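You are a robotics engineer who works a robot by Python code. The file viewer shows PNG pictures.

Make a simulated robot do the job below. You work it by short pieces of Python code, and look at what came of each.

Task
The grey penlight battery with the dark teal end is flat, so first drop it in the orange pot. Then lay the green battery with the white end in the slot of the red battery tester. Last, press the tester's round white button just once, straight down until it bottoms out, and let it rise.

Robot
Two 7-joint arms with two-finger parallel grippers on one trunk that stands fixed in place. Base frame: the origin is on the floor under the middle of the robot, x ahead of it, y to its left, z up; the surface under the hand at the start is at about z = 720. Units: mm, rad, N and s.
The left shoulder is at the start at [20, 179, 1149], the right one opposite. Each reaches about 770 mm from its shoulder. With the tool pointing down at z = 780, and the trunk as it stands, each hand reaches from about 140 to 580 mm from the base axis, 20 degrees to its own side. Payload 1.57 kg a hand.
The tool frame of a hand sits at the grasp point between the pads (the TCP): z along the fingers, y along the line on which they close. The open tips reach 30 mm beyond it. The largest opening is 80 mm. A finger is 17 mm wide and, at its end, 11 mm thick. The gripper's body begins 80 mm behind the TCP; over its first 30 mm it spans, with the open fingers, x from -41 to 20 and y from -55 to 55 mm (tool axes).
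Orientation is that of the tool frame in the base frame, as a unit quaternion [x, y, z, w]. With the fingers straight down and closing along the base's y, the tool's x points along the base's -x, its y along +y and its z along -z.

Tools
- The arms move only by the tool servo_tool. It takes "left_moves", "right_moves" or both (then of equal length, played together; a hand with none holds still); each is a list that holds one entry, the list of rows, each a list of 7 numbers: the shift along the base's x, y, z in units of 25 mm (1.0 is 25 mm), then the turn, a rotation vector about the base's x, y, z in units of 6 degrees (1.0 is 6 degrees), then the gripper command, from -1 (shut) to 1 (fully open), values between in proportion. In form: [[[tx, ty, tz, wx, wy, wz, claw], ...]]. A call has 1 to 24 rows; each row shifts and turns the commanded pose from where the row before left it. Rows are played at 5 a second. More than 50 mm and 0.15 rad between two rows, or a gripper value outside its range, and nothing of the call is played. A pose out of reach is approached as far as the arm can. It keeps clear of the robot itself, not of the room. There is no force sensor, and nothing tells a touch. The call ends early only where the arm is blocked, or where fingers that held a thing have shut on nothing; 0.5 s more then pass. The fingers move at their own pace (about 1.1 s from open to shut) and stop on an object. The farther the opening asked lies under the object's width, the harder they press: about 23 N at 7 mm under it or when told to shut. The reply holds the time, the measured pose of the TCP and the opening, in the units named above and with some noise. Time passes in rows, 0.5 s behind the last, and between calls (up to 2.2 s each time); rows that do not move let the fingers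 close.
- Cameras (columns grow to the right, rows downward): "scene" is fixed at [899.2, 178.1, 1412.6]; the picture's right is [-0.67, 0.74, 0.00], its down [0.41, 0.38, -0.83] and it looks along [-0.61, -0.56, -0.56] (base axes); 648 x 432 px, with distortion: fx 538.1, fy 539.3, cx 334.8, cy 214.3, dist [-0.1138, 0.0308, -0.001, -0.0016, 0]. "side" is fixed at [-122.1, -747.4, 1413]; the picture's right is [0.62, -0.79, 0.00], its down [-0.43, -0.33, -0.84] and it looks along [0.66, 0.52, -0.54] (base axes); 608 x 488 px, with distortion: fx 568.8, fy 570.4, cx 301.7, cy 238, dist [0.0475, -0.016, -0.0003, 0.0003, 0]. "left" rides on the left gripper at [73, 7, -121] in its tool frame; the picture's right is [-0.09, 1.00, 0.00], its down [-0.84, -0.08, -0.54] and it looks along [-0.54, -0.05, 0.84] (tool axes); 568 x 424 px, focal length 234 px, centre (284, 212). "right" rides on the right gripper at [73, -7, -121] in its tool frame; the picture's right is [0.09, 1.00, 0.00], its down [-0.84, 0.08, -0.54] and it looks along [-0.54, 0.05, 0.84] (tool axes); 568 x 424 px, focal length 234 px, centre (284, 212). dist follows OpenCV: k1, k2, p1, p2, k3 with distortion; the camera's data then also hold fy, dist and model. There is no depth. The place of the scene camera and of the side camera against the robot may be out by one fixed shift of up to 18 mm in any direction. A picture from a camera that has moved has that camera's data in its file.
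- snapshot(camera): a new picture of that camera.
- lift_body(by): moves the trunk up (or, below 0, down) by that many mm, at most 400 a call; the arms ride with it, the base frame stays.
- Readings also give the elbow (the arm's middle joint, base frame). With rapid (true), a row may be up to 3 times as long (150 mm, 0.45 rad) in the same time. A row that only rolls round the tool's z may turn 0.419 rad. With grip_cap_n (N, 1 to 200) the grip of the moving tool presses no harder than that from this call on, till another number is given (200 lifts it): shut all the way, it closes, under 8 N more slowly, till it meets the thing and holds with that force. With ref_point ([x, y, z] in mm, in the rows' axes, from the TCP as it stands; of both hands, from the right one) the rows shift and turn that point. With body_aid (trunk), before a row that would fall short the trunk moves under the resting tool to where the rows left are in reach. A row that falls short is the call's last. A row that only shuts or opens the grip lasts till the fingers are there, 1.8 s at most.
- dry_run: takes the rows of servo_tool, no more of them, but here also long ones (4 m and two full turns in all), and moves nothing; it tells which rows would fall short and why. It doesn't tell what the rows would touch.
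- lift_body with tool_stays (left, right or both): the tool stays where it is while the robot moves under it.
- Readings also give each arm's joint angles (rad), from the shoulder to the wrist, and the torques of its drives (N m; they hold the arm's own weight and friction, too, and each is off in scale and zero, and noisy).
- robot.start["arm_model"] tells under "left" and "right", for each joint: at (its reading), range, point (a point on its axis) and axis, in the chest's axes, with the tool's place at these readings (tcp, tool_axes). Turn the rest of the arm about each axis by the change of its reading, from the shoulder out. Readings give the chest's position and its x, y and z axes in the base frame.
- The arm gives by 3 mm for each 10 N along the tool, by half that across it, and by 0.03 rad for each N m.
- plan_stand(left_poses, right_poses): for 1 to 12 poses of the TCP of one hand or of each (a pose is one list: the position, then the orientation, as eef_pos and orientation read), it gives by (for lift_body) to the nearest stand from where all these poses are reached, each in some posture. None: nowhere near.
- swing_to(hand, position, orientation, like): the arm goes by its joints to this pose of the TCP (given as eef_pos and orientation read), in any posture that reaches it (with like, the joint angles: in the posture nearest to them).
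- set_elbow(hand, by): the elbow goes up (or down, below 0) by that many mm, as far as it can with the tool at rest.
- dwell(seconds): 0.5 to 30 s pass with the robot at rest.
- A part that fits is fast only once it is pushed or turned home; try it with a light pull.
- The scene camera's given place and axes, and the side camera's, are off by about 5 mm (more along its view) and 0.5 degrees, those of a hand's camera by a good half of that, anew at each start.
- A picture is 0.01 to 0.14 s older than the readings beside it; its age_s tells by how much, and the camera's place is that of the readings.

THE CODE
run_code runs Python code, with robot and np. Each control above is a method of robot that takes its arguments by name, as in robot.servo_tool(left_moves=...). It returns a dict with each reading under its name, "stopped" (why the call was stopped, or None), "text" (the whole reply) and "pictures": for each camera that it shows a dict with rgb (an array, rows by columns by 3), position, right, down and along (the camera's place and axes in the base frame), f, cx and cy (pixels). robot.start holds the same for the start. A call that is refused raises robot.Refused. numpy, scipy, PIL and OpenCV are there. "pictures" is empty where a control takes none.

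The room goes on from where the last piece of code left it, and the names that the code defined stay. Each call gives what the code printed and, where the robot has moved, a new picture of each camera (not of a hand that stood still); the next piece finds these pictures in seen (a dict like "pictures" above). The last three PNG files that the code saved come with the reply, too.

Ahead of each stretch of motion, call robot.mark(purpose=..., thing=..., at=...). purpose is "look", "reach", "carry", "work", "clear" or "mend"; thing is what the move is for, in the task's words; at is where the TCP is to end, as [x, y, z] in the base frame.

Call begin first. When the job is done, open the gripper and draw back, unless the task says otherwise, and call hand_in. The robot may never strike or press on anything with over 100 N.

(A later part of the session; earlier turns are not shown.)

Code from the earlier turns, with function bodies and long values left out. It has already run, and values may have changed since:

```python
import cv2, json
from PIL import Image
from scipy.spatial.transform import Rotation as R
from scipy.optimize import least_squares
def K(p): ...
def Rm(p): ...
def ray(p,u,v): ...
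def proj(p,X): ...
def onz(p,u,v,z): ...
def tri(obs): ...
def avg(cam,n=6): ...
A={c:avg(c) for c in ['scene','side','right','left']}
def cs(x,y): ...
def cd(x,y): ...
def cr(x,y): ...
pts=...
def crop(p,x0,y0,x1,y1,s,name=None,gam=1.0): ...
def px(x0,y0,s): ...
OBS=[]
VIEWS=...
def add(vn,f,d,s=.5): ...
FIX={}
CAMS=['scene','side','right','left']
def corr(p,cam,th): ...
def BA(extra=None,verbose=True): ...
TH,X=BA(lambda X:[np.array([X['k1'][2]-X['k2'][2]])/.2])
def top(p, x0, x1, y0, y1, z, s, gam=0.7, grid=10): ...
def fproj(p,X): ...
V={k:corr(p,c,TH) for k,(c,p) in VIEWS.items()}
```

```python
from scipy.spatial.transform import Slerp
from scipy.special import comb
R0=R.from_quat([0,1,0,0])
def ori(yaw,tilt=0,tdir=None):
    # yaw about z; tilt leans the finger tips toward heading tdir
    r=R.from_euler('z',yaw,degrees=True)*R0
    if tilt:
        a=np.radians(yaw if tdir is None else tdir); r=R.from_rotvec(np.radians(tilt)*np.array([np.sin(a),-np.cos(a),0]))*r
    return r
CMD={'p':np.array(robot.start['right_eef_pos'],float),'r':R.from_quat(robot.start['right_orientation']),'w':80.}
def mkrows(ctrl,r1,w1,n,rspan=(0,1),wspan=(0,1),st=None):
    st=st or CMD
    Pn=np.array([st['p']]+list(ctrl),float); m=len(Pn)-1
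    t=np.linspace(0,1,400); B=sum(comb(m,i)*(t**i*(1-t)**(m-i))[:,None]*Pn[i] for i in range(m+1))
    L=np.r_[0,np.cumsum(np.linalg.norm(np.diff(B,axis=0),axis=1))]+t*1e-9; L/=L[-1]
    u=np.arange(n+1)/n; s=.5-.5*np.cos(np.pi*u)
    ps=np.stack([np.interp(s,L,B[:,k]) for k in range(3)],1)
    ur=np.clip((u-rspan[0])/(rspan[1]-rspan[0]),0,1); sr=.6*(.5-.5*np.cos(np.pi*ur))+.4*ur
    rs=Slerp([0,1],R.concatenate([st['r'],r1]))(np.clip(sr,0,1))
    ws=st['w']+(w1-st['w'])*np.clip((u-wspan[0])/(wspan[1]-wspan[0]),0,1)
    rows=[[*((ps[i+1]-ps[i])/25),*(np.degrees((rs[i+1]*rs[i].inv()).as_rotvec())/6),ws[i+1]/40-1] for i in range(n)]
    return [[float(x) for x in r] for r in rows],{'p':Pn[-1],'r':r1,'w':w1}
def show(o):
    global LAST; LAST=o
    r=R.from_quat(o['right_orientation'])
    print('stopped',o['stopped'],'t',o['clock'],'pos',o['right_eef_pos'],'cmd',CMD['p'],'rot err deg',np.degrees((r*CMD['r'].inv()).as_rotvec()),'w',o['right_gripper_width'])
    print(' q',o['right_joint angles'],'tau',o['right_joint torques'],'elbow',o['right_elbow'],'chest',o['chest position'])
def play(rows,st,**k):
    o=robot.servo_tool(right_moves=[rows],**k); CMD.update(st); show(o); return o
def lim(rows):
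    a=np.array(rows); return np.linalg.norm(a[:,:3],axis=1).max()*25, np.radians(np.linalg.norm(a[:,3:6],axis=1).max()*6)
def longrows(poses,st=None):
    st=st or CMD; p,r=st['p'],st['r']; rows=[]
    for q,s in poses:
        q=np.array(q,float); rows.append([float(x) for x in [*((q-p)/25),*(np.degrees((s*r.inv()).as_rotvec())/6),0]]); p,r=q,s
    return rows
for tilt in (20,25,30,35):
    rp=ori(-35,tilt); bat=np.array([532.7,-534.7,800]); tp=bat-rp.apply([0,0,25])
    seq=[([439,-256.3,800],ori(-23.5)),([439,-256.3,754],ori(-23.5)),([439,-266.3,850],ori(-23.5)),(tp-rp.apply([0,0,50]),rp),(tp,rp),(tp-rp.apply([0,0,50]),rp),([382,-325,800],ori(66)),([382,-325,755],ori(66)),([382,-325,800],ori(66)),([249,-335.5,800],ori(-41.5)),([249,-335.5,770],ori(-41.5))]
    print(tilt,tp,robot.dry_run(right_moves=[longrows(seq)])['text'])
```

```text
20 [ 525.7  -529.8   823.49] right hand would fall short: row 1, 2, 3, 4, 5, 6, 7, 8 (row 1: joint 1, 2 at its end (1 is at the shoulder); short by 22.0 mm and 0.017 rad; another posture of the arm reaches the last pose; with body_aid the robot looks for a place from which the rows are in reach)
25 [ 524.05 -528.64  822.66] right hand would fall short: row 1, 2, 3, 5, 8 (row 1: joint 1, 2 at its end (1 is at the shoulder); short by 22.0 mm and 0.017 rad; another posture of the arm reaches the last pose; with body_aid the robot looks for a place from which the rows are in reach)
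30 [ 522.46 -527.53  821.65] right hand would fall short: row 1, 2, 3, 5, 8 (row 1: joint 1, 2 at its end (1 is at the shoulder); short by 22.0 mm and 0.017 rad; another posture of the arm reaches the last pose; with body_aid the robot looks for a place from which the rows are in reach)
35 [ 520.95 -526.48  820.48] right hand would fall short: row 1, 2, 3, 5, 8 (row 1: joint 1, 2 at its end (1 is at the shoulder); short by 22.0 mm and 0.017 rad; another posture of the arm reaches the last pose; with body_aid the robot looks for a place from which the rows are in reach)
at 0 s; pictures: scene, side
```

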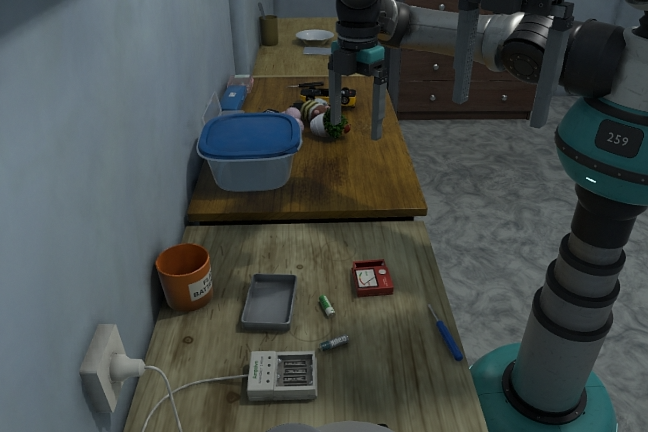

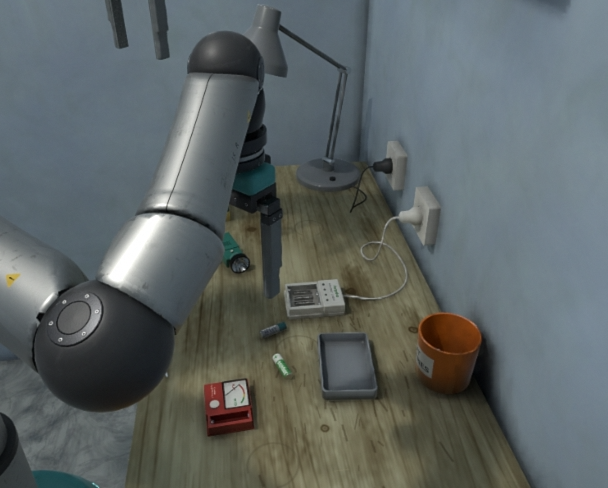

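```python
AM=robot.start['arm_model']['right']; RG=np.array(AM['range'])
def fk(q,cz=1148.9,am=AM):
    Rr=np.eye(3);t=np.zeros(3);pp=[]
    for i in range(7):
        a=np.array(am['axis'][i]);a=a/np.linalg.norm(a);p=np.array(am['point'][i])
        pp.append(Rr@p+t+[0,0,cz])
        Ri=R.from_rotvec(a*(q[i]-am['at'][i])).as_matrix()
        t=t+Rr@(p-Ri@p);Rr=Rr@Ri
    return Rr@np.array(am['tcp'])+t+[0,0,cz],R.from_matrix(Rr@np.array(am['tool_axes']).T),np.array(pp)
def ik(p,r,q0,cz=1148.9,w=1.):
    def f(q):
        a,b,_=fk(q,cz); return np.r_[a-p,300*(b*r.inv()).as_rotvec(),w*(q-q0)]
    s=least_squares(f,np.clip(q0,RG[:,0]+.021,RG[:,1]-.021),bounds=(RG[:,0]+.02,RG[:,1]-.02))
    return s.x,np.linalg.norm(s.fun[:6])
q0=np.array(robot.start['right_joint angles']); print(fk(q0)[0])
rows,st=mkrows([[439,-256.3,930],[439,-256.3,805]],ori(-23.5),40,14,rspan=(0,.85),wspan=(.2,.9))
print(lim(rows)); print(robot.dry_run(right_moves=[rows])['text'])
def simq(rows,q,st=None,cz=1148.9):
    st=st or CMD; p,r=st['p'].copy(),st['r']
    for w in rows:
        p=p+25*np.array(w[:3]); r=R.from_rotvec(np.radians(6*np.array(w[3:6])))*r
        q,e=ik(p,r,q,cz); print(p,q,round(e,1),fk(q,cz)[2][3])
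    return q
q=simq(rows,q0)
for tilt in (0,20,30,35,40,45):
    rp=ori(-35,tilt); tp=np.array([532.7,-534.7,800])-rp.apply([0,0,25])
    print(tilt,ik(tp,rp,q),robot.plan_stand(right_poses=[[*map(float,tp),*map(float,rp.as_quat())]])['text'])
```

```text
[ 250.2  -378.11 1038.11]
(np.float64(37.93615867659228), np.float64(0.04594808000671982))
right hand would fall short: row 13, 14 (row 13: joint 1, 2 at its end (1 is at the shoulder); short by 14.0 mm and 0.0 rad; another posture of the arm reaches the last pose; with body_aid the robot looks for a place from which the rows are in reach)
[ 253.82 -377.59 1037.03] [-0.61  1.46  1.05  2.13  1.73 -1.99  0.52] 0.0 [  26.81 -471.34 1134.2 ]
[ 263.27 -371.4  1031.43] [-0.63  1.49  1.03  2.12  1.73 -1.93  0.57] 0.0 [  32.87 -471.41 1141.59]
[ 278.37 -361.51 1022.11] [-0.67  1.55  0.99  2.11  1.73 -1.85  0.62] 0.0 [  43.86 -470.77 1153.88]
[ 298.17 -348.54 1009.11] [-0.73  1.64  0.95  2.08  1.72 -1.74  0.69] 0.0 [  60.81 -468.15 1170.02]
[ 321.37 -333.35  992.49] [-0.8   1.75  0.92  2.04  1.73 -1.61  0.76] 0.0 [  84.21 -462.09 1187.07]
[ 346.38 -316.96  972.37] [-0.89  1.86  0.9   1.98  1.73 -1.49  0.83] 0.0 [ 112.83 -451.77 1200.81]
[ 371.38 -300.59  949.  ] [-1.    1.98  0.89  1.9   1.73 -1.37  0.9 ] 0.0 [ 143.65 -437.73 1207.91]
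[ 394.37 -285.53  922.86] [-1.1   2.09  0.9   1.82  1.74 -1.27  0.96] 0.0 [ 173.04 -421.6  1207.42]
[ 413.41 -273.06  894.95] [-1.13  2.21  0.8   1.73  1.78 -1.14  0.99] 0.0 [ 200.5  -400.69 1211.91]
[ 427.01 -264.15  867.05] [-1.13  2.35  0.65  1.65  1.88 -0.97  0.99] 0.0 [ 226.14 -374.02 1220.72]
[ 434.85 -259.02  841.76] [-1.13  2.5   0.48  1.59  2.04 -0.81  0.94] 0.0 [ 248.58 -343.62 1228.42]
[ 438.14 -256.87  821.85] [-1.13  2.55  0.4   1.59  2.1  -0.71  0.94] 9.5 [ 254.82 -333.63 1230.26]
[ 438.94 -256.34  809.27] [-1.13  2.55  0.37  1.61  2.09 -0.66  0.95] 18.3 [ 254.59 -334.18 1229.86]
[ 439.  -256.3  805. ] [-1.13  2.55  0.36  1.62  2.09 -0.65  0.95] 21.2 [ 254.51 -334.37 1229.72]
0 (array([-1.13,  2.42,  0.  ,  1.01,  2.78, -0.77,  0.16]), np.float64(102.47507697867155)) by: None
20 (array([-1.13,  2.41,  0.  ,  1.14,  2.56, -0.41,  0.36]), np.float64(54.825268199024045)) by: None
30 (array([-1.13,  2.39,  0.  ,  1.24,  2.09, -0.22,  0.82]), np.float64(40.27742312599453)) by: -100.0
35 (array([-1.13,  2.38,  0.  ,  1.29,  1.46, -0.17,  1.43]), np.float64(36.434891595060016)) by: -100.0
40 (array([-1.13,  2.37,  0.  ,  1.35,  0.77, -0.21,  2.1 ]), np.float64(35.216474180709845)) by: -100.0
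45 (array([-1.13,  2.36,  0.  ,  1.41,  0.4 , -0.31,  2.45]), np.float64(36.690355423905686)) by: -200.0
at 0 s; pictures: scene, side
```

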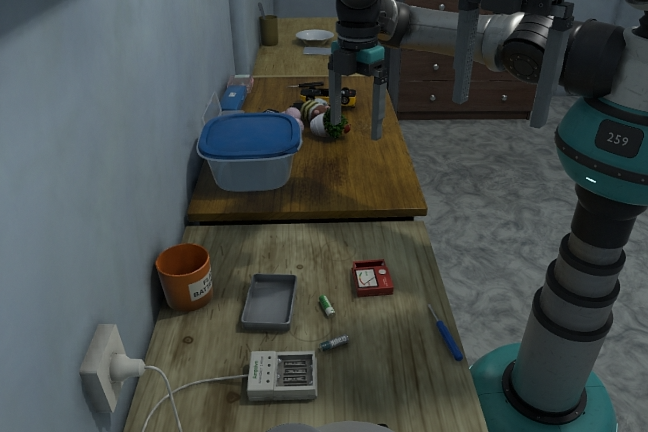

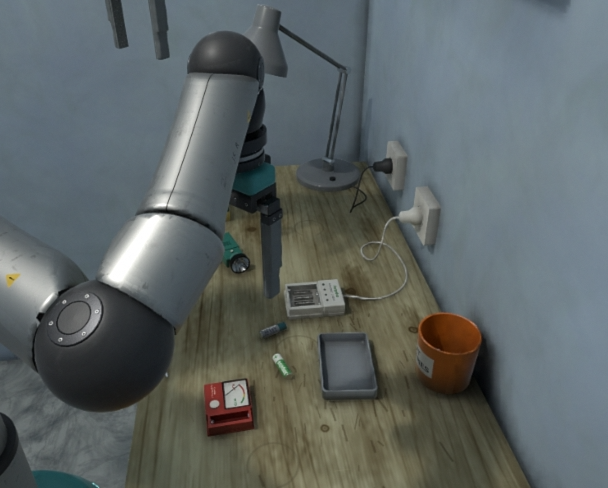

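```python
print('lamp',tri([(V['side0'],268,30),(V['scene0'],325,450)]))
def simpath(poses,q,cz,p,r,n=8,verbose=True):
    for P1,r1 in poses:
        P1=np.array(P1,float); sl=Slerp([0,1],R.concatenate([r,r1])); em=0;mm=9
        for u in np.arange(1,n+1)/n:
            q,e=ik(p+(P1-p)*u,sl(u),q,cz); em=max(em,e); mm=min(mm,np.minimum(q-RG[:,0],RG[:,1]-q).min())
        p,r=P1,r1
        if verbose: print(P1,q,round(em,1),round(mm,2),fk(q,cz)[2][3])
    return q
rp=ori(-35,30); tp=np.array([532.7,-534.7,800])-rp.apply([0,0,25])
seq=[([439,-256.3,805],ori(-23.5)),([439,-256.3,754],ori(-23.5)),([439,-266.3,850],ori(-23.5)),(tp-rp.apply([0,0,50]),rp),(tp,rp),(tp-rp.apply([0,0,50]),rp),([382,-325,800],ori(66)),([382,-325,755],ori(66)),([382,-325,800],ori(66)),([249,-335.5,800],ori(-41.5)),([249,-335.5,770],ori(-41.5))]
for dz in (-100,-150,-200):
    print('same posture',dz); simpath(seq,q0,1148.9+dz,CMD['p']+[0,0,dz],CMD['r'])
for dz in (0,-100):
    print('swing',dz)
    q,e=ik(np.array(seq[0][0]),seq[0][1],np.array([1.0,.7,-.8,1.4,1.6,-1.3,.9]),1148.9+dz)
    simpath(seq,q,1148.9+dz,np.array(seq[0][0],float),seq[0][1])
```

```text
lamp (array([ 777.99,   39.22, 1128.11]), [array([-3.8,  0.2]), array([-13.5,  -0.4])])
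same posture -100
[ 439.  -256.3  805. ] [-1.13  2.33  0.8   1.62  1.87 -1.13  1.03] 0.0 0.02 [ 222.36 -377.48 1121.98]
[ 439.  -256.3  754. ] [-1.13  2.47  0.54  1.58  2.01 -0.87  0.97] 0.0 0.02 [ 244.88 -349.01 1127.64]
[ 439.  -266.3  850. ] [-0.9   2.41  0.57  1.62  2.09 -1.09  0.91] 0.0 0.05 [ 212.25 -362.94 1170.91]
[ 501.98 -513.19  864.95] [-0.86  2.15  0.37  1.29  1.72 -0.76  0.8 ] 0.0 0.2 [ 163.84 -418.   1137.72]
[ 522.46 -527.53  821.65] [-1.11  2.2   0.47  1.09  1.83 -0.67  0.69] 0.0 0.04 [ 194.27 -406.87 1107.2 ]
[ 501.98 -513.19  864.95] [-0.86  2.15  0.38  1.29  1.72 -0.76  0.8 ] 0.0 0.07 [ 163.82 -418.04 1137.66]
[ 382. -325.  800.] [-0.87  2.13  0.48  1.8   1.84 -1.05 -0.63] 0.0 0.28 [ 162.52 -419.27 1136.41]
[ 382. -325.  755.] [-1.01  2.16  0.47  1.77  1.8  -0.93 -0.61] 0.0 0.15 [ 179.4  -413.97 1120.16]
[ 382. -325.  800.] [-0.87  2.13  0.48  1.8   1.84 -1.05 -0.63] 0.0 0.16 [ 162.52 -419.29 1136.38]
[ 249.  -335.5  800. ] [-0.04  1.98 -0.37  2.3   1.62 -1.    1.37] 0.0 0.21 [  50.87 -450.81 1153.19]
[ 249.  -335.5  770. ] [-0.15  1.89 -0.33  2.28  1.51 -1.    1.42] 0.0 0.21 [  58.74 -458.34 1127.55]
same posture -150
[ 439.  -256.3  805. ] [-1.09  2.28  0.92  1.63  1.87 -1.3   1.03] 0.0 0.06 [ 210.73 -386.   1079.27]
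[ 439.  -256.3  754. ] [-1.13  2.33  0.79  1.62  1.88 -1.13  1.03] 0.0 0.02 [ 222.69 -377.12 1072.04]
[ 439.  -266.3  850. ] [-0.94  2.3   0.84  1.59  1.98 -1.35  0.96] 0.0 0.05 [ 199.83 -383.1  1107.03]
[ 501.98 -513.19  864.95] [-0.9   2.03  0.72  1.28  1.56 -1.03  0.75] 0.0 0.24 [ 147.77 -431.82 1072.83]
[ 522.46 -527.53  821.65] [-1.09  2.1   0.75  1.11  1.64 -0.9   0.68] 0.0 0.06 [ 175.55 -420.29 1056.2 ]
[ 501.98 -513.19  864.95] [-0.9   2.03  0.72  1.28  1.56 -1.03  0.75] 0.0 0.09 [ 147.75 -431.87 1072.68]
[ 382. -325.  800.] [-0.9   2.01  0.75  1.81  1.79 -1.32 -0.62] 0.0 0.25 [ 142.62 -435.16 1069.99]
[ 382. -325.  755.] [-1.    2.02  0.72  1.81  1.74 -1.2  -0.6 ] 0.0 0.15 [ 152.52 -433.27 1058.01]
[ 382. -325.  800.] [-0.9   2.01  0.75  1.81  1.79 -1.32 -0.62] 0.0 0.16 [ 142.62 -435.17 1069.96]
[ 249.  -335.5  800. ] [-0.66  1.41  0.79  2.32  1.55 -1.74  1.36] 0.0 0.2 [  18.8 -469.8  964.9]
[ 249.  -335.5  770. ] [-0.71  1.4   0.71  2.31  1.47 -1.65  1.35] 0.0 0.2 [  14.9  -469.18  960.28]
same posture -200
[ 439.  -256.3  805. ] [-1.    2.28  0.96  1.6   1.93 -1.41  1.01] 0.0 0.11 [ 203.4  -384.75 1047.49]
[ 439.  -256.3  754. ] [-1.09  2.28  0.92  1.63  1.87 -1.3   1.03] 0.0 0.06 [ 210.9  -386.03 1028.81]
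[ 439.  -266.3  850. ] [-0.93  2.28  0.99  1.54  1.98 -1.52  0.96] 0.0 0.08 [ 195.74 -384.11 1061.74]
[ 501.98 -513.19  864.95] [-0.89  2.03  0.88  1.22  1.54 -1.19  0.68] 0.0 0.25 [ 147.26 -430.4  1028.33]
[ 522.46 -527.53  821.65] [-1.05  2.09  0.89  1.08  1.59 -1.06  0.63] 0.0 0.1 [ 170.27 -421.6  1014.22]
[ 501.98 -513.19  864.95] [-0.89  2.03  0.88  1.22  1.53 -1.19  0.68] 0.0 0.12 [ 147.27 -430.43 1028.24]
[ 382. -325.  800.] [-0.89  1.98  0.91  1.79  1.82 -1.5  -0.62] 0.0 0.27 [ 136.56 -437.51 1021.68]
[ 382. -325.  755.] [-0.97  1.97  0.87  1.81  1.76 -1.39 -0.61] 0.0 0.18 [ 140.86 -438.77 1009.11]
[ 382. -325.  800.] [-0.89  1.98  0.91  1.79  1.82 -1.5  -0.62] 0.0 0.19 [ 136.56 -437.51 1021.67]
[ 249.  -335.5  800. ] [-0.66  1.47  0.96  2.29  1.7  -1.85  1.38] 0.0 0.16 [  28.26 -471.24  933.11]
[ 249.  -335.5  770. ] [-0.71  1.43  0.9   2.31  1.62 -1.78  1.37] 0.0 0.17 [  21.74 -470.72  924.04]
swing 0
[ 439.  -256.3  805. ] [ 0.95  0.85 -1.1   1.51  1.18 -1.53  0.99] 0.0 0.48 [ 199.92 -380.58 1036.31]
[ 439.  -256.3  754. ] [ 0.88  0.8  -1.13  1.4   1.13 -1.42  0.95] 0.0 0.49 [ 199.28 -369.27 1017.24]
[ 439.  -266.3  850. ] [ 1.02  0.89 -1.06  1.57  1.23 -1.63  0.99] 0.0 0.38 [ 199.   -390.51 1054.48]
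[ 501.98 -513.19  864.95] [ 0.96  1.13 -1.01  1.22  0.99 -1.07  0.74] 0.0 0.43 [ 148.19 -432.21 1077.1 ]
[ 522.46 -527.53  821.65] [ 0.96  0.98 -1.02  0.92  1.   -0.95  0.6 ] 0.0 0.89 [ 178.37 -407.39 1056.97]
[ 501.98 -513.19  864.95] [ 0.96  1.13 -1.01  1.22  0.99 -1.07  0.74] 0.0 0.93 [ 148.19 -432.21 1077.1 ]
[ 382. -325.  800.] [ 0.92  1.14 -1.2   1.69  1.29 -1.38 -0.63] 0.0 0.63 [ 141.57 -433.18 1069.41]
[ 382. -325.  755.] [ 0.86  1.09 -1.23  1.6   1.24 -1.28 -0.65] 0.0 0.64 [ 146.22 -424.61 1051.72]
[ 382. -325.  800.] [ 0.92  1.14 -1.2   1.69  1.29 -1.38 -0.63] 0.0 0.63 [ 141.57 -433.18 1069.4 ]
[ 249.  -335.5  800. ] [ 0.68  1.55 -1.23  2.18  1.23 -1.14  1.42] 0.0 0.33 [  47.59 -469.87 1130.17]
[ 249.  -335.5  770. ] [ 0.64  1.5  -1.26  2.12  1.16 -1.09  1.44] 0.0 0.34 [  55.81 -467.62 1115.22]
swing -100
[ 439.  -256.3  805. ] [ 1.12  0.89 -1.03  1.62  1.3  -1.76  1.04] 0.0 0.25 [ 207.98 -390.25  973.23]
[ 439.  -256.3  754. ] [ 1.03  0.88 -1.07  1.58  1.23 -1.64  1.02] 0.0 0.27 [ 202.77 -387.32  954.65]
[ 439.  -266.3  850. ] [ 1.2   0.91 -1.    1.62  1.35 -1.85  1.02] 0.0 0.16 [ 210.64 -393.55  991.33]
[ 501.98 -513.19  864.95] [ 1.15  1.18 -0.96  1.29  1.03 -1.32  0.68] 0.0 0.2 [ 148.66 -438.98 1009.33]
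[ 522.46 -527.53  821.65] [ 1.12  1.08 -0.99  1.09  1.02 -1.19  0.6 ] 0.0 0.7 [ 169.74 -424.49  994.03]
[ 501.98 -513.19  864.95] [ 1.15  1.18 -0.96  1.29  1.03 -1.32  0.68] 0.0 0.69 [ 148.66 -438.98 1009.33]
[ 382. -325.  800.] [ 1.08  1.21 -1.1   1.8   1.41 -1.62 -0.6 ] 0.0 0.38 [ 138.68 -442.23 1000.59]
[ 382. -325.  755.] [ 1.    1.19 -1.14  1.77  1.35 -1.51 -0.61] 0.0 0.4 [ 138.29 -439.63  987.38]
[ 382. -325.  800.] [ 1.08  1.21 -1.1   1.8   1.41 -1.62 -0.6 ] 0.0 0.38 [ 138.68 -442.23 1000.58]
[ 249.  -335.5  800. ] [ 0.95  1.68 -1.15  2.3   1.49 -1.38  1.37] 0.0 0.21 [  21.31 -471.47 1062.26]
[ 249.  -335.5  770. ] [ 0.9   1.65 -1.21  2.28  1.41 -1.3   1.38] 0.0 0.21 [  27.96 -471.6  1055.38]
at 0 s; pictures: none, as the robot has not moved
```

```python
H1=np.array([439,-256.3,815.])
for seed in ([0.95,.85,-1.1,1.51,1.18,-1.53,.99],[0.7,.8,-.8,1.51,1.,-1.7,.99],[1.2,.9,-1.3,1.51,1.3,-1.4,.99]):
    q1,e=ik(H1,ori(-23.5),np.array(seed)); print(q1,e)
    for u in np.linspace(0,1,7):
        a,b,pp=fk(q0+(q1-q0)*u); print('  ',a,b.apply([0,0,1]),pp[3])
```

```text
[ 0.97  0.85 -1.09  1.53  1.19 -1.55  0.99] 0.00016713775521131683
   [ 250.2  -378.11 1038.11] [-0. -0. -1.] [  25.87 -471.09 1129.64]
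   [ 270.01 -385.4   993.14] [ 0.    0.11 -0.99] [  27.19 -466.9  1096.13]
   [ 296.44 -375.6   943.16] [ 0.    0.2  -0.98] [  43.11 -458.   1063.22]
   [ 328.72 -349.03  895.41] [-0.02  0.25 -0.97] [  72.49 -444.37 1036.95]
   [ 364.03 -312.29  855.94] [-0.04  0.24 -0.97] [ 111.95 -426.52 1022.49]
   [ 400.31 -277.    828.22] [-0.04  0.16 -0.99] [ 156.48 -405.43 1023.21]
   [ 439.  -256.3  815. ] [ 0.  0. -1.] [ 200.39 -382.36 1040.31]
[ 0.78  0.76 -0.78  1.53  1.02 -1.7   0.92] 0.000552887831796023
   [ 250.2  -378.11 1038.11] [-0. -0. -1.] [  25.87 -471.09 1129.64]
   [ 266.76 -394.77  994.93] [ 0.01  0.09 -1.  ] [  23.6  -466.38 1093.04]
   [ 289.62 -393.54  944.62] [ 0.01  0.16 -0.99] [  36.14 -456.18 1056.03]
   [ 320.02 -373.03  895.01] [-0.    0.21 -0.98] [  62.79 -440.44 1024.3 ]
   [ 356.45 -337.27  853.77] [-0.03  0.2  -0.98] [ 100.83 -419.53 1002.91]
   [ 396.4  -294.88  826.14] [-0.04  0.13 -0.99] [ 145.88 -394.22  995.52]
   [ 439.  -256.3  815. ] [ 0. -0. -1.] [ 192.69 -365.6  1003.86]
[ 1.14  0.89 -1.35  1.53  1.31 -1.44  1.03] 0.00039076818126716886
   [ 250.2  -378.11 1038.11] [-0. -0. -1.] [  25.87 -471.09 1129.64]
   [ 272.33 -378.12  991.02] [ 0.    0.13 -0.99] [  29.61 -466.99 1097.06]
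   [ 301.3  -360.69  940.64] [-0.01  0.24 -0.97] [  48.49 -458.36 1066.07]
   [ 334.73 -327.99  893.9 ] [-0.03  0.29 -0.96] [  80.79 -445.27 1043.46]
   [ 368.85 -289.56  855.6 ] [-0.05  0.27 -0.96] [ 122.16 -428.43 1034.66]
   [ 402.4  -260.42  828.05] [-0.05  0.18 -0.98] [ 166.57 -409.13 1042.81]
   [ 439.  -256.3  815. ] [-0.  0. -1.] [ 207.51 -388.9  1068.47]
at 0 s; pictures: none, as the robot has not moved
```

```python
q1,e=ik(H1,ori(-23.5),np.array([0.95,.85,-1.1,1.51,1.18,-1.53,.99]))
robot.mark(purpose='reach',thing='grey penlight battery with the dark teal end',at=[439,-256.3,754])
o=robot.swing_to(hand='right',position=H1.tolist(),orientation=ori(-23.5).as_quat().tolist(),like=q1.tolist())
CMD.update(p=H1.copy(),r=ori(-23.5)); show(o); print(o['text'])
B={c:avg(c,4) for c in ['scene','side','right']}
print({a:b for a,b in B['right'].items() if a!='rgb'})
crop(B['right'],150,20,420,260,4,'a.png',.7)
```

```text
stopped None t 3.8 pos [438.3, -257.7, 814.3] cmd [ 439.  -256.3  815. ] rot err deg [-0.09  0.14 -0.15] w 80.1
 q [0.948, 0.845, -1.061, 1.525, 1.171, -1.573, 0.988] tau [14.38, 3.26, 5.56, 3.14, -0.11, -0.16, 0.24] elbow [203.0, -382.8, 1037.0] chest [0.2, 0.1, 1149.0]
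clock: 3.8
left_eef_pos: [396.3, -61.3, 1212.1]
left_orientation: [-0.001, 1.0, 0.0, -0.001]
left_gripper_width: 80.0
left_joint angles: [2.087, -0.028, -1.354, 0.965, 1.918, -2.011, 1.129]
left_joint torques: [12.01, 2.3, 3.66, -0.56, -0.01, 0.1, 0.13]
left_elbow: [268.3, 144.9, 1297.4]
right_eef_pos: [438.3, -257.7, 814.3]
right_orientation: [0.205, 0.979, -0.001, -0.001]
right_gripper_width: 80.1
right_joint angles: [0.948, 0.845, -1.061, 1.525, 1.171, -1.573, 0.988]
right_joint torques: [14.38, 3.26, 5.56, 3.14, -0.11, -0.16, 0.24]
right_elbow: [203.0, -382.8, 1037.0]
trunk travel left (down, up): [-203.0, 367.0]
chest position: [0.2, 0.1, 1149.0]
chest axes: [[1.0, 0.0, -0.0001], [0.0, 1.0, -0.0001], [0.0001, 0.0001, 1.0]]
scene [0. 0. 0.]
side [0. 0. 0.]
right [0. 0. 0.]
{'position': array([ 369.7, -233.4,  937. ]), 'right': array([ 0.31,  0.95, -0.  ]), 'down': array([ 0.8 , -0.26,  0.54]), 'along': array([ 0.51, -0.17, -0.84]), 'f': 234.2, 'cx': 284.0, 'cy': 212.0, 'age_s': 0.024}
at 4 s; pictures: scene, right, side, a.png
```

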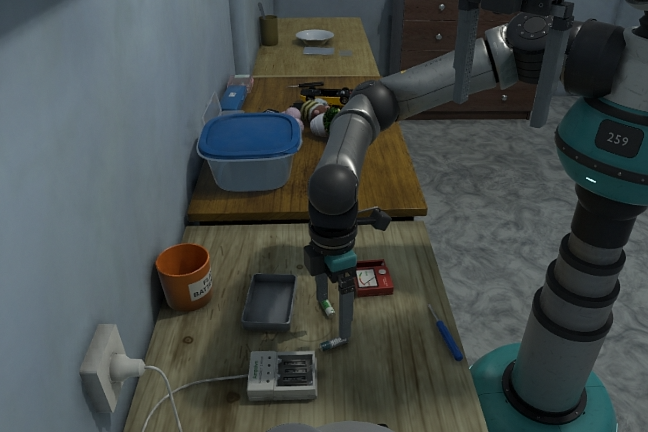

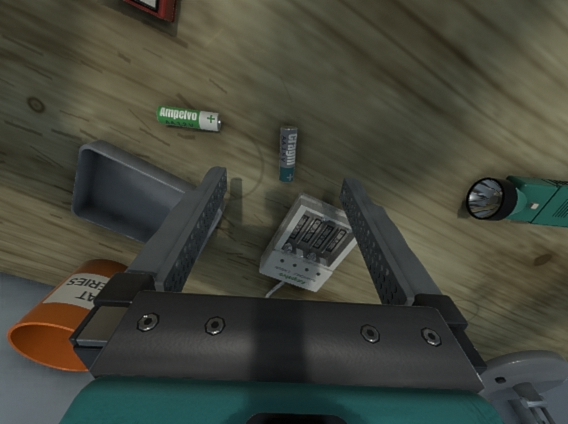

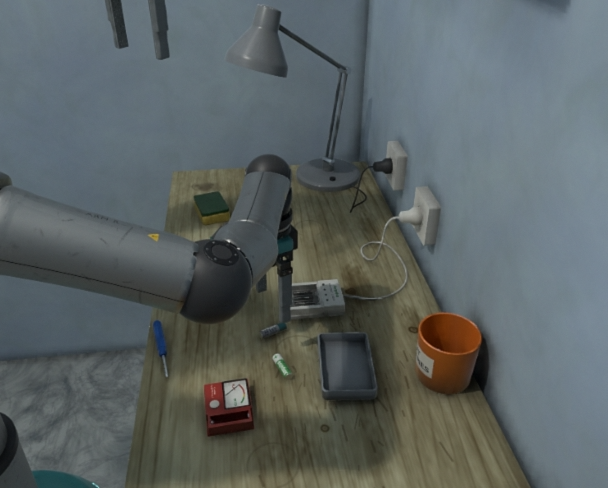

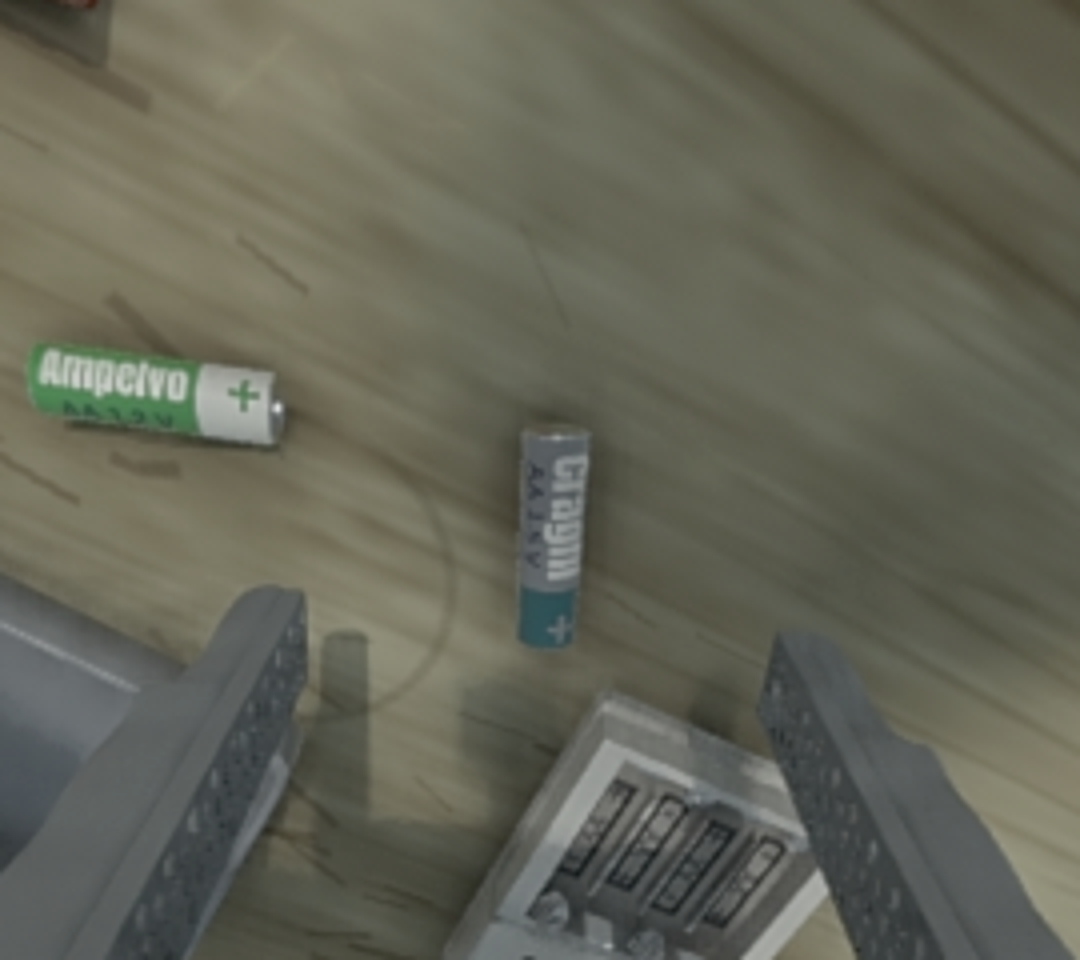

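```python
def tool(o): return np.array(o['right_eef_pos'],float),R.from_quat(o['right_orientation'])
def overlay(p,x0,y0,x1,y1,s,lines,name=None,gam=.7):
    im=np.array(crop(p,x0,y0,x1,y1,s,None,gam))
    for L,c in lines:
        uv=(fproj(p,np.array(L,float))+.5-[x0,y0])*s
        cv2.polylines(im,[np.round(uv*16).astype(np.int32)],False,c,1,cv2.LINE_AA,4)
    if name: Image.fromarray(im).save(name)
    return im
def fingers(t,r,w):
    out=[]
    for s in(-1,1):
        out.append((t+r.apply([[8.5,s*w/2,30],[8.5,s*(w/2+11),30],[-8.5,s*(w/2+11),30],[-8.5,s*w/2,30],[8.5,s*w/2,30],[8.5,s*w/2,-70]]),(255,255,0)))
        out.append((t+r.apply([[-8.5,s*w/2,30],[-8.5,s*w/2,-70]]),(255,255,0)))
    return out
t,r=tool(o); O1=o
VB={c:corr(B[c],c,TH) for c in B}
overlay(VB['right'],130,150,440,320,5,fingers(t,r,80.1),'a.png')
Image.fromarray(np.hstack([overlay(VB['scene'],300,270,380,360,9,fingers(t,r,80.1)),overlay(VB['side'],240,260,320,350,9,fingers(t,r,80.1))])).save('b.png')
Image.fromarray(np.hstack([np.array(crop(B['right'],0,70,80,150,8,None,.7)),np.array(crop(B['right'],255,220,335,300,8,None,.7))])).save('c.png')
```

```text
at 4 s; pictures: a.png, b.png, c.png
```

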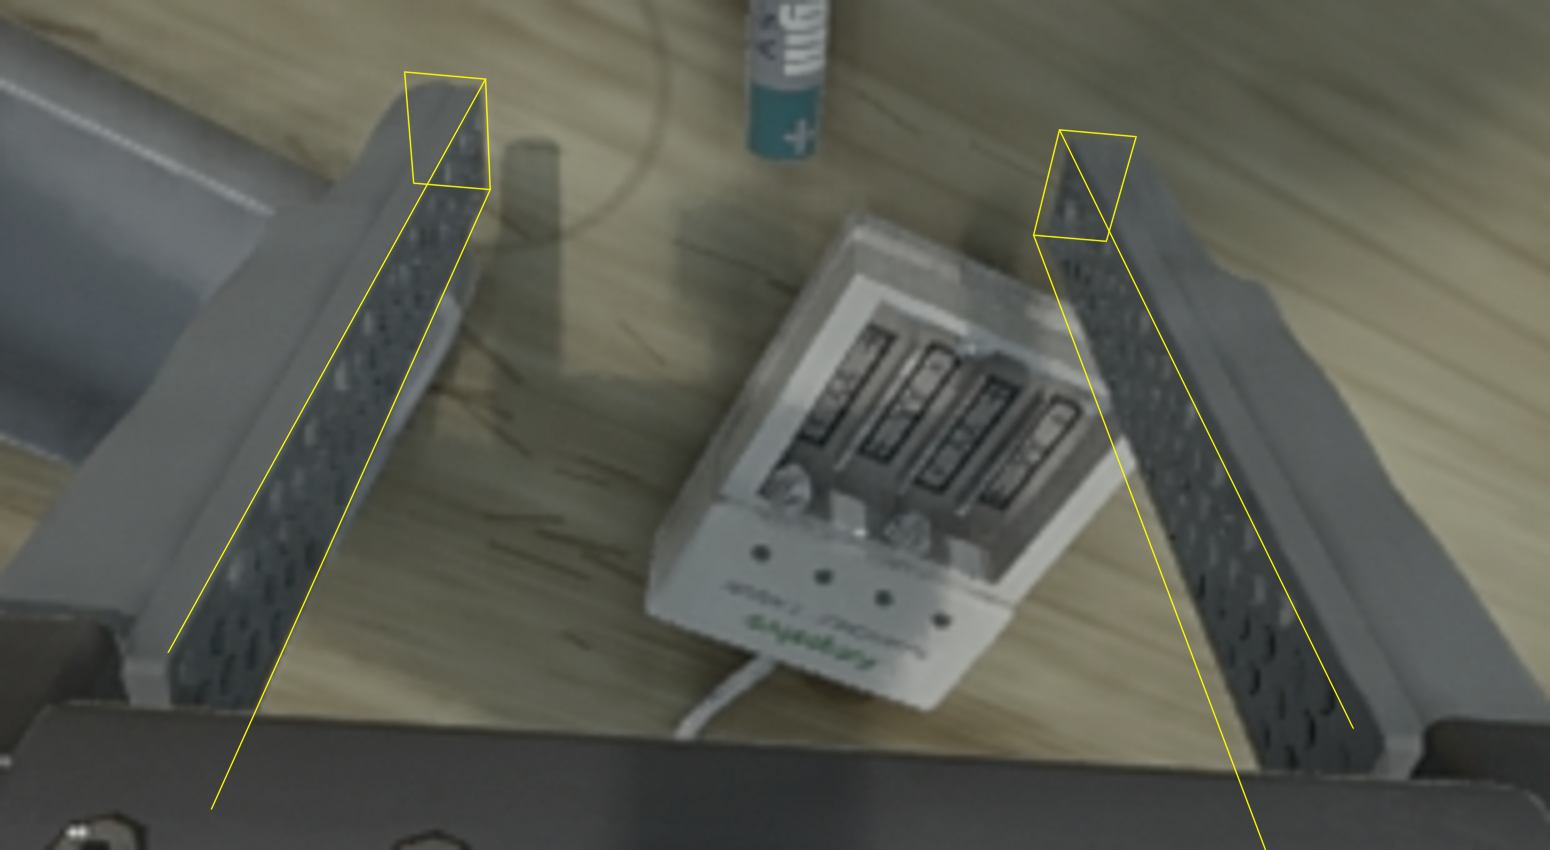

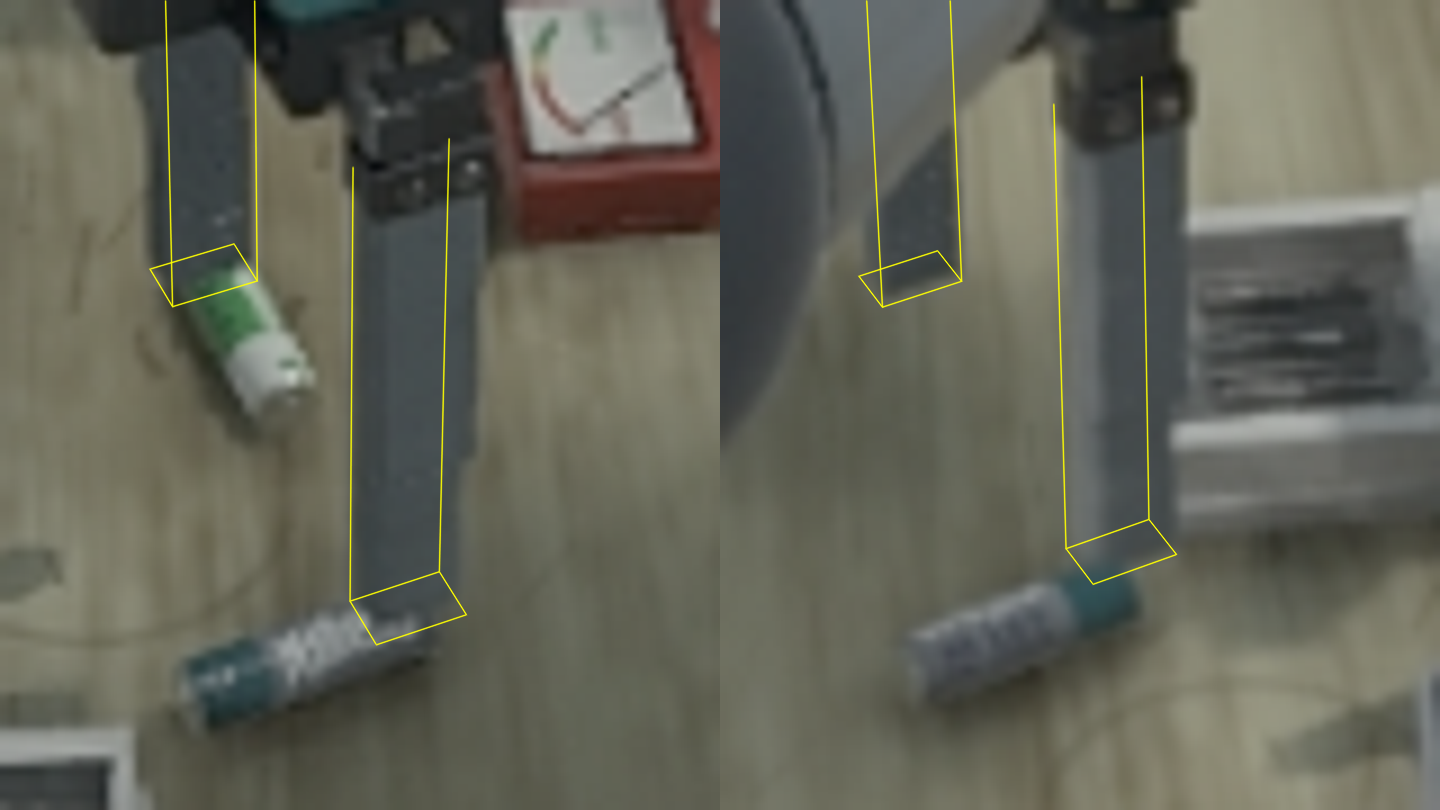

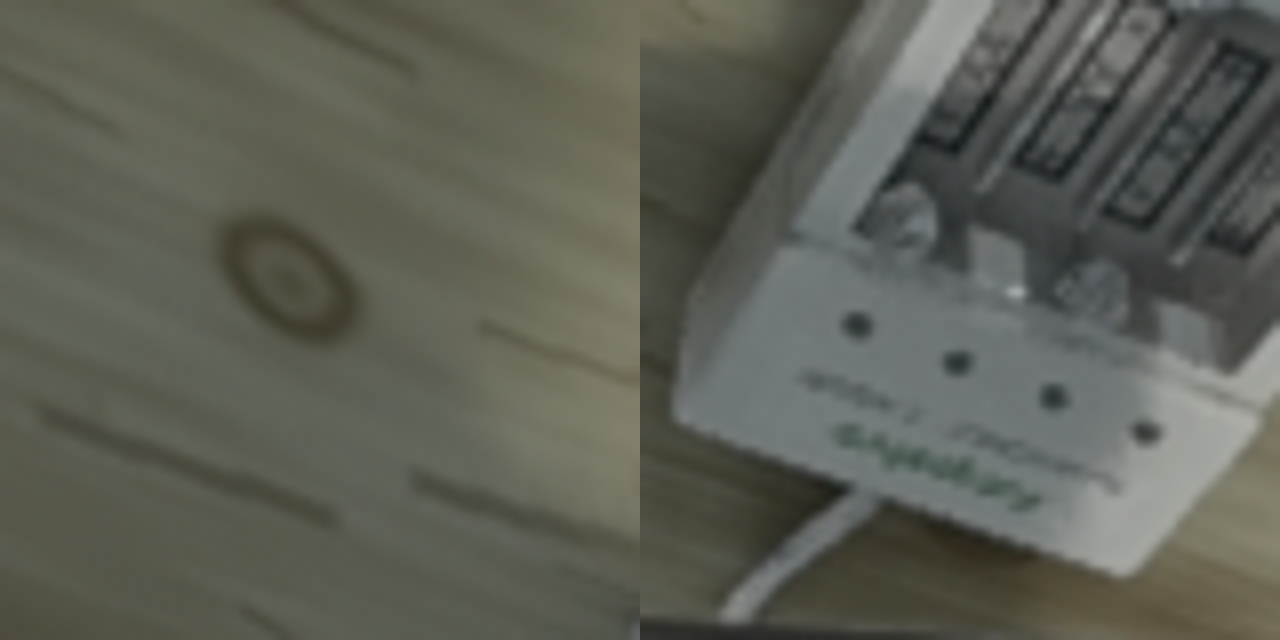

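```python
VIEWS['right1']=('right',B['right'])
add('right1',px(0,70,8),{'k1':(288,280)},.4)
add('right1',px(255,220,8),{'led1':(857-640,325),'led4':(1146-640,432)},.4)
add('right1',px(130,150,5),{'fa':(481,90),'fb':(487,188),'fc':(1076,140),'fd':(1054,232)},.5)
for n,v in {'fa':[7.5,-40,29.7],'fb':[-7.5,-40,29.7],'fc':[7.5,40,29.7],'fd':[-7.5,40,29.7]}.items(): FIX[n]=(t+r.apply(v),.6)
add('scene0',px(300,270,9),{'t+':(405,598)},.7); FIX['t+']=(t+r.apply([0,45.5,29.7]),.8)
add('side0',px(240,260,9),{'t+':(910-720,268),'t-':(1122-720,542)},.7); FIX['t-']=(t+r.apply([0,-45.5,29.7]),.8)
add('right1',px(150,20,4),{'green':(160,396),'grey':(551,543)},1.)
# plane matches: (viewA,uvA,viewB,uvB,plane)
PM=[]
def hp(im):
    g=cv2.cvtColor(im,cv2.COLOR_RGB2GRAY).astype(np.float32); return cv2.GaussianBlur(g,(0,0),1.2)/(cv2.GaussianBlur(g,(0,0),5)+1)-1
def match(va,vb,z=721.5,box=(100,650,-600,-50),thr=.72,plane='T'):
    pa,pb=[corr(VIEWS[v][1],VIEWS[v][0],TH) for v in(va,vb)]
    ia,ib=[top(p,*box,z,1,1,0) for p in(pa,pb)]
    def wood(i):
        f=i.astype(float)+1; return (f[...,1]>1.08*f[...,2])&(f[...,0]<1.4*f[...,1])&(f[...,0]>.88*f[...,1])&(f[...,1]>20)
    m=wood(ia)&wood(ib); ga,gb=hp(ia),hp(ib); n=0
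    for y in range(30,ia.shape[0]-30,18):
        for x in range(30,ia.shape[1]-30,18):
            if m[y-24:y+25,x-24:x+25].mean()<.995: continue
            c=cv2.matchTemplate(gb[y-21:y+22,x-21:x+22],ga[y-16:y+17,x-16:x+17],cv2.TM_CCOEFF_NORMED)
            j,i=np.unravel_index(c.argmax(),c.shape)
            if c[j,i]<thr or not(0<j<10 and 0<i<10): continue
            g=np.array([c[j,i+1]-c[j,i-1],c[j+1,i]-c[j-1,i]])/2; hxy=(c[j+1,i+1]+c[j-1,i-1]-c[j+1,i-1]-c[j-1,i+1])/4
            H=np.array([[c[j,i+1]+c[j,i-1]-2*c[j,i],hxy],[hxy,c[j+1,i]+c[j-1,i]-2*c[j,i]]])
            if np.linalg.eigvalsh(-H)[0]<.035: continue
            d=np.array([i-5,j-5])-np.linalg.solve(H,g)
            Xa=np.array([box[0]+x+.5,box[3]-y-.5,z]); Xb=Xa+[d[0],-d[1],0]
            PM.append((va,fproj(pa,Xa)[0],vb,fproj(pb,Xb)[0],plane)); n+=1
    print(va,vb,n)
for a,b in [('right0','right1'),('side0','right1'),('scene0','right1'),('side0','right0'),('scene0','right0'),('scene0','side0')]: match(a,b)
def rays(p,uv):
    x=cv2.undistortPoints(np.array(uv,float).reshape(-1,1,2),K(p),np.array(p.get('dist',np.zeros(5)),float))[:,0]
    return np.c_[x,np.ones(len(x))]@Rm(p)
def onzs(p,uv,z):
    d=rays(p,uv); return p['position']+d*((z-p['position'][2])/d[:,2])[:,None]
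def jig(p,e):
    q=dict(p); q['position']=p['position']+e[:3]; q['right'],q['down'],q['along']=R.from_rotvec(np.radians(e[3:])).as_matrix()@Rm(p); return q
def BA(extra=None,verbose=True):
    global TH,X,V,ZT
    names=sorted({o[1] for o in OBS}); hv=[k for k in VIEWS if k.startswith('right')]; nb=28+6*len(hv)
    X0=[FIX[n][0] if n in FIX else tri([(VIEWS[o[0]][1],o[2],o[3]) for o in OBS if o[1]==n])[0] for n in names]
    G={k:[o for o in OBS if o[0]==k] for k in VIEWS}; G={k:([names.index(o[1]) for o in g],np.array([o[2:] for o in g])) for k,g in G.items() if g}
    GP={}
    for a,ua,b,ub,pl in PM: GP.setdefault((a,b),[]).append(np.r_[ua,ub])
    GP={k:np.array(v) for k,v in GP.items()}
    def views(x):
        V={k:corr(p,c,x[:27]) for k,(c,p) in VIEWS.items()}
        for i,k in enumerate(hv): V[k]=jig(V[k],x[28+6*i:34+6*i])
        return V
    def res(x):
        XX=x[nb:].reshape(-1,3);X=dict(zip(names,XX));V=views(x)
        r=[((fproj(V[k],XX[i])-a[:,:2])/a[:,2:]).ravel() for k,(i,a) in G.items()]
        r+=[(onzs(V[a],m[:,:2],x[27])-onzs(V[b],m[:,2:],x[27]))[:,:2].ravel()/.7 for (a,b),m in GP.items()]
        r+=[(X[n]-FIX[n][0])/FIX[n][1] for n in names if n in FIX]
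        r.append(x[:27]/np.array([3,3,5,.35,.35,.35]*2+[1.7,1.7,2.5,.2,.2,.2]*2+[8,8,8]))
        r.append(x[28:nb]/np.array([.2,.2,.2,.05,.05,.05]*len(hv)))
        r.append(np.array([X['k1'][2]-x[27],X['k2'][2]-x[27]])/.1)
        if extra: r+=extra(X,x[27])
        return np.concatenate(r)
    s=least_squares(res,np.r_[TH,721.5,np.zeros(6*len(hv)),np.ravel(X0)])
    s=least_squares(res,s.x,loss='soft_l1',f_scale=2)
    sd=np.sqrt(np.diag(np.linalg.inv(s.jac.T@s.jac)))
    X=dict(zip(names,s.x[nb:].reshape(-1,3)));TH=s.x[:27];V=views(s.x);ZT=s.x[27]
    print('cost',s.cost,len(s.fun)-len(s.x),'table',ZT,sd[27]);print(s.x[:24].reshape(4,6),s.x[24:27],s.x[28:nb].reshape(-1,6))
    if verbose:
        for n,d in zip(names,sd[nb:].reshape(-1,3)): print(n,X[n],d,X[n]-FIX[n][0] if n in FIX else '')
BA()
Image.fromarray(top(V['right1'],350,490,-365,-225,ZT+7.2,7)).save('a.png')
```

```text
right0 right1 6
side0 right1 5
scene0 right1 6
side0 right0 19
scene0 right0 20
scene0 side0 17
cost 24.011835318833068 242 table 717.9508405483209 0.7250742457117337
[[-0.09  0.32  2.    0.16  0.16  0.26]
 [ 0.87  0.28 -0.73  0.38 -0.04  0.09]
 [-1.63 -0.5   1.94  0.04 -0.06  0.01]
 [ 0.52  0.75  2.87  0.13 -0.21  0.04]] [ -0.04 -10.73  -5.66] [[-0.03  0.08  0.04  0.02 -0.04 -0.  ]
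 [-0.01 -0.11 -0.06 -0.02  0.03  0.01]]
button [ 252.77 -302.42  739.53] [0.66 0.71 1.05] 
corner [ 270.66 -260.89  736.31] [0.74 0.78 1.11] 
dial1 [ 283.33 -343.04  738.2 ] [0.68 0.7  1.05] 
dial2 [ 258.28 -320.8   738.22] [0.67 0.71 1.05] 
dial3 [ 290.49 -283.44  738.64] [0.69 0.73 1.05] 
dial4 [ 316.47 -305.88  738.89] [0.71 0.71 1.08] 
fa [ 415.07 -292.27  784.91] [0.41 0.52 0.58] [-0.25 -0.89  0.2 ]
fb [ 428.83 -298.07  784.85] [0.43 0.51 0.57] [-0.22 -0.68  0.16]
fc [ 447.62 -217.26  784.71] [0.45 0.47 0.57] [0.21 0.84 0.19]
fd [ 461.23 -223.01  784.61] [0.46 0.5  0.56] [0.08 1.1  0.12]
green [ 383.21 -324.38  727.19] [0.71 0.77 1.33] 
grey [ 439.92 -255.84  725.47] [0.83 0.74 1.4 ] 
k1 [ 332.64 -447.35  717.96] [0.59 0.63 0.73] 
k2 [ 601.14 -446.78  717.96] [0.97 0.84 0.73] 
l+ [ 396.15  -15.56 1181.76] [0.91 0.81 0.81] [-0.05  0.24 -0.24]
l- [ 396.19 -106.91 1181.99] [0.9  0.83 0.79] [-0.01 -0.11 -0.01]
led1 [ 545.41 -296.86  745.38] [0.76 0.55 0.91] 
led4 [ 578.45 -263.78  745.51] [0.81 0.57 0.9 ] 
pot [ 534.81 -534.5   807.15] [1.02 0.86 1.  ] 
r+ [ 250.59 -334.02 1008.69] [0.94 0.92 0.91] [-0.01  0.18 -0.21]
r- [ 250.75 -425.42 1008.17] [0.84 0.83 0.88] [ 0.15 -0.22 -0.73]
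t+ [ 456.92 -215.98  784.36] [0.68 0.64 0.69] [ 0.44  0.09 -0.14]
t- [ 420.14 -299.52  784.78] [0.72 0.71 0.73] [ 0.17 -0.1   0.08]
at 4 s; pictures: a.png
```

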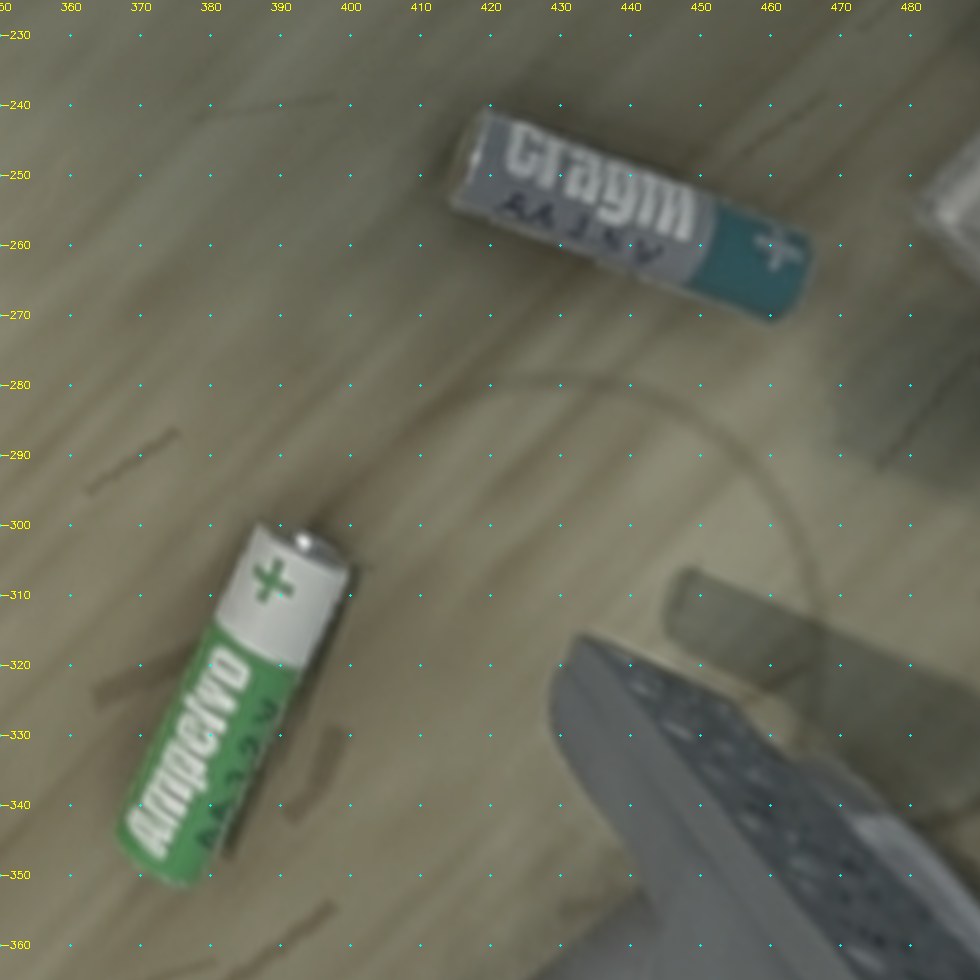

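```python
T1=(t.copy(),r)
for n in ['fa','fb','fc','fd']: FIX[n]=(FIX[n][0],3.)
def ex(X,zt):
    a,b,c,d=[T1[1].inv().apply(X[n]-T1[0]) for n in ['fa','fb','fc','fd']]
    return [np.array([a[1]+c[1],b[1]+d[1],a[1]-b[1],a[0]-c[0],b[0]-d[0],a[2]-b[2],a[2]-c[2],a[2]-d[2]])/.1,np.array([(a[0]+b[0])/.6,(a[2]-29.6)/.7])]
BA(ex)
for n in ['fa','fb','fc','fd']: print(T1[1].inv().apply(X[n]-T1[0]))
rp=ori(-35,30); tp=np.array([534.5,-534.5,795])-rp.apply([0,0,25])
seq=[([440,-256,751],ori(-21)),([440,-266.3,850],ori(-21)),(tp-rp.apply([0,0,50]),rp),(tp,rp),(tp-rp.apply([0,0,50]),rp),([382,-325,800],ori(66)),([382,-325,752],ori(66)),([382,-325,800],ori(66)),([249,-335.5,800],ori(-41.5)),([249,-335.5,765],ori(-41.5))]
print(robot.dry_run(right_moves=[longrows(seq)])['text'])
```

```text
cost 18.5311492744907 252 table 718.8294439799172 0.7527309633922361
[[-0.39  0.41  1.79  0.11  0.12  0.23]
 [ 0.55  0.36 -1.17  0.33 -0.05  0.06]
 [-1.88 -0.16  0.73  0.   -0.09 -0.05]
 [ 0.52  0.72  2.42  0.12 -0.18  0.03]] [ -0.35 -10.85  -5.87] [[-0.02  0.08  0.03  0.02 -0.04 -0.  ]
 [-0.02 -0.1  -0.04 -0.02  0.03 -0.  ]]
button [ 252.31 -302.31  740.37] [0.67 0.65 1.06] 
corner [ 270.25 -260.77  737.14] [0.76 0.72 1.12] 
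dial1 [ 282.84 -342.95  739.03] [0.69 0.65 1.06] 
dial2 [ 257.8  -320.7   739.05] [0.68 0.65 1.07] 
dial3 [ 290.04 -283.35  739.48] [0.7  0.68 1.07] 
dial4 [ 316.01 -305.8   739.73] [0.72 0.66 1.1 ] 
fa [ 414.79 -292.73  784.9 ] [0.33 0.32 0.59] [-0.52 -1.35  0.2 ]
fb [ 428.44 -298.71  784.89] [0.32 0.34 0.6 ] [-0.61 -1.31  0.2 ]
fc [ 448.04 -216.8   784.7 ] [0.34 0.31 0.6 ] [0.63 1.3  0.18]
fd [ 461.69 -222.77  784.68] [0.38 0.29 0.6 ] [0.54 1.35 0.19]
green [ 382.69 -324.34  728.06] [0.72 0.72 1.34] 
grey [ 439.49 -255.79  726.36] [0.83 0.69 1.41] 
k1 [ 332.02 -447.28  718.84] [0.6  0.58 0.76] 
k2 [ 600.47 -446.8   718.84] [0.96 0.8  0.76] 
l+ [ 396.09  -15.48 1181.98] [0.91 0.81 0.8 ] [-0.11  0.32 -0.02]
l- [ 396.11 -106.83 1182.22] [0.9  0.83 0.8 ] [-0.09 -0.03  0.22]
led1 [ 544.99 -296.87  746.32] [0.74 0.48 0.94] 
led4 [ 578.08 -263.79  746.47] [0.79 0.49 0.92] 
pot [ 534.09 -534.52  807.89] [1.01 0.83 1.01] 
r+ [ 250.46 -333.98 1008.86] [0.94 0.92 0.9 ] [-0.14  0.22 -0.04]
r- [ 250.58 -425.3  1008.35] [0.83 0.82 0.85] [-0.02 -0.1  -0.55]
t+ [ 456.77 -215.95  784.63] [0.67 0.64 0.7 ] [0.28 0.12 0.13]
t- [ 420.14 -299.39  784.88] [0.72 0.71 0.74] [0.17 0.03 0.17]
[  7.43 -41.45  29.51]
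[ -7.47 -41.45  29.5 ]
[ 7.44 41.44 29.51]
[-7.45 41.45 29.51]
every row is in reach
at 4 s; pictures: scene, side
```

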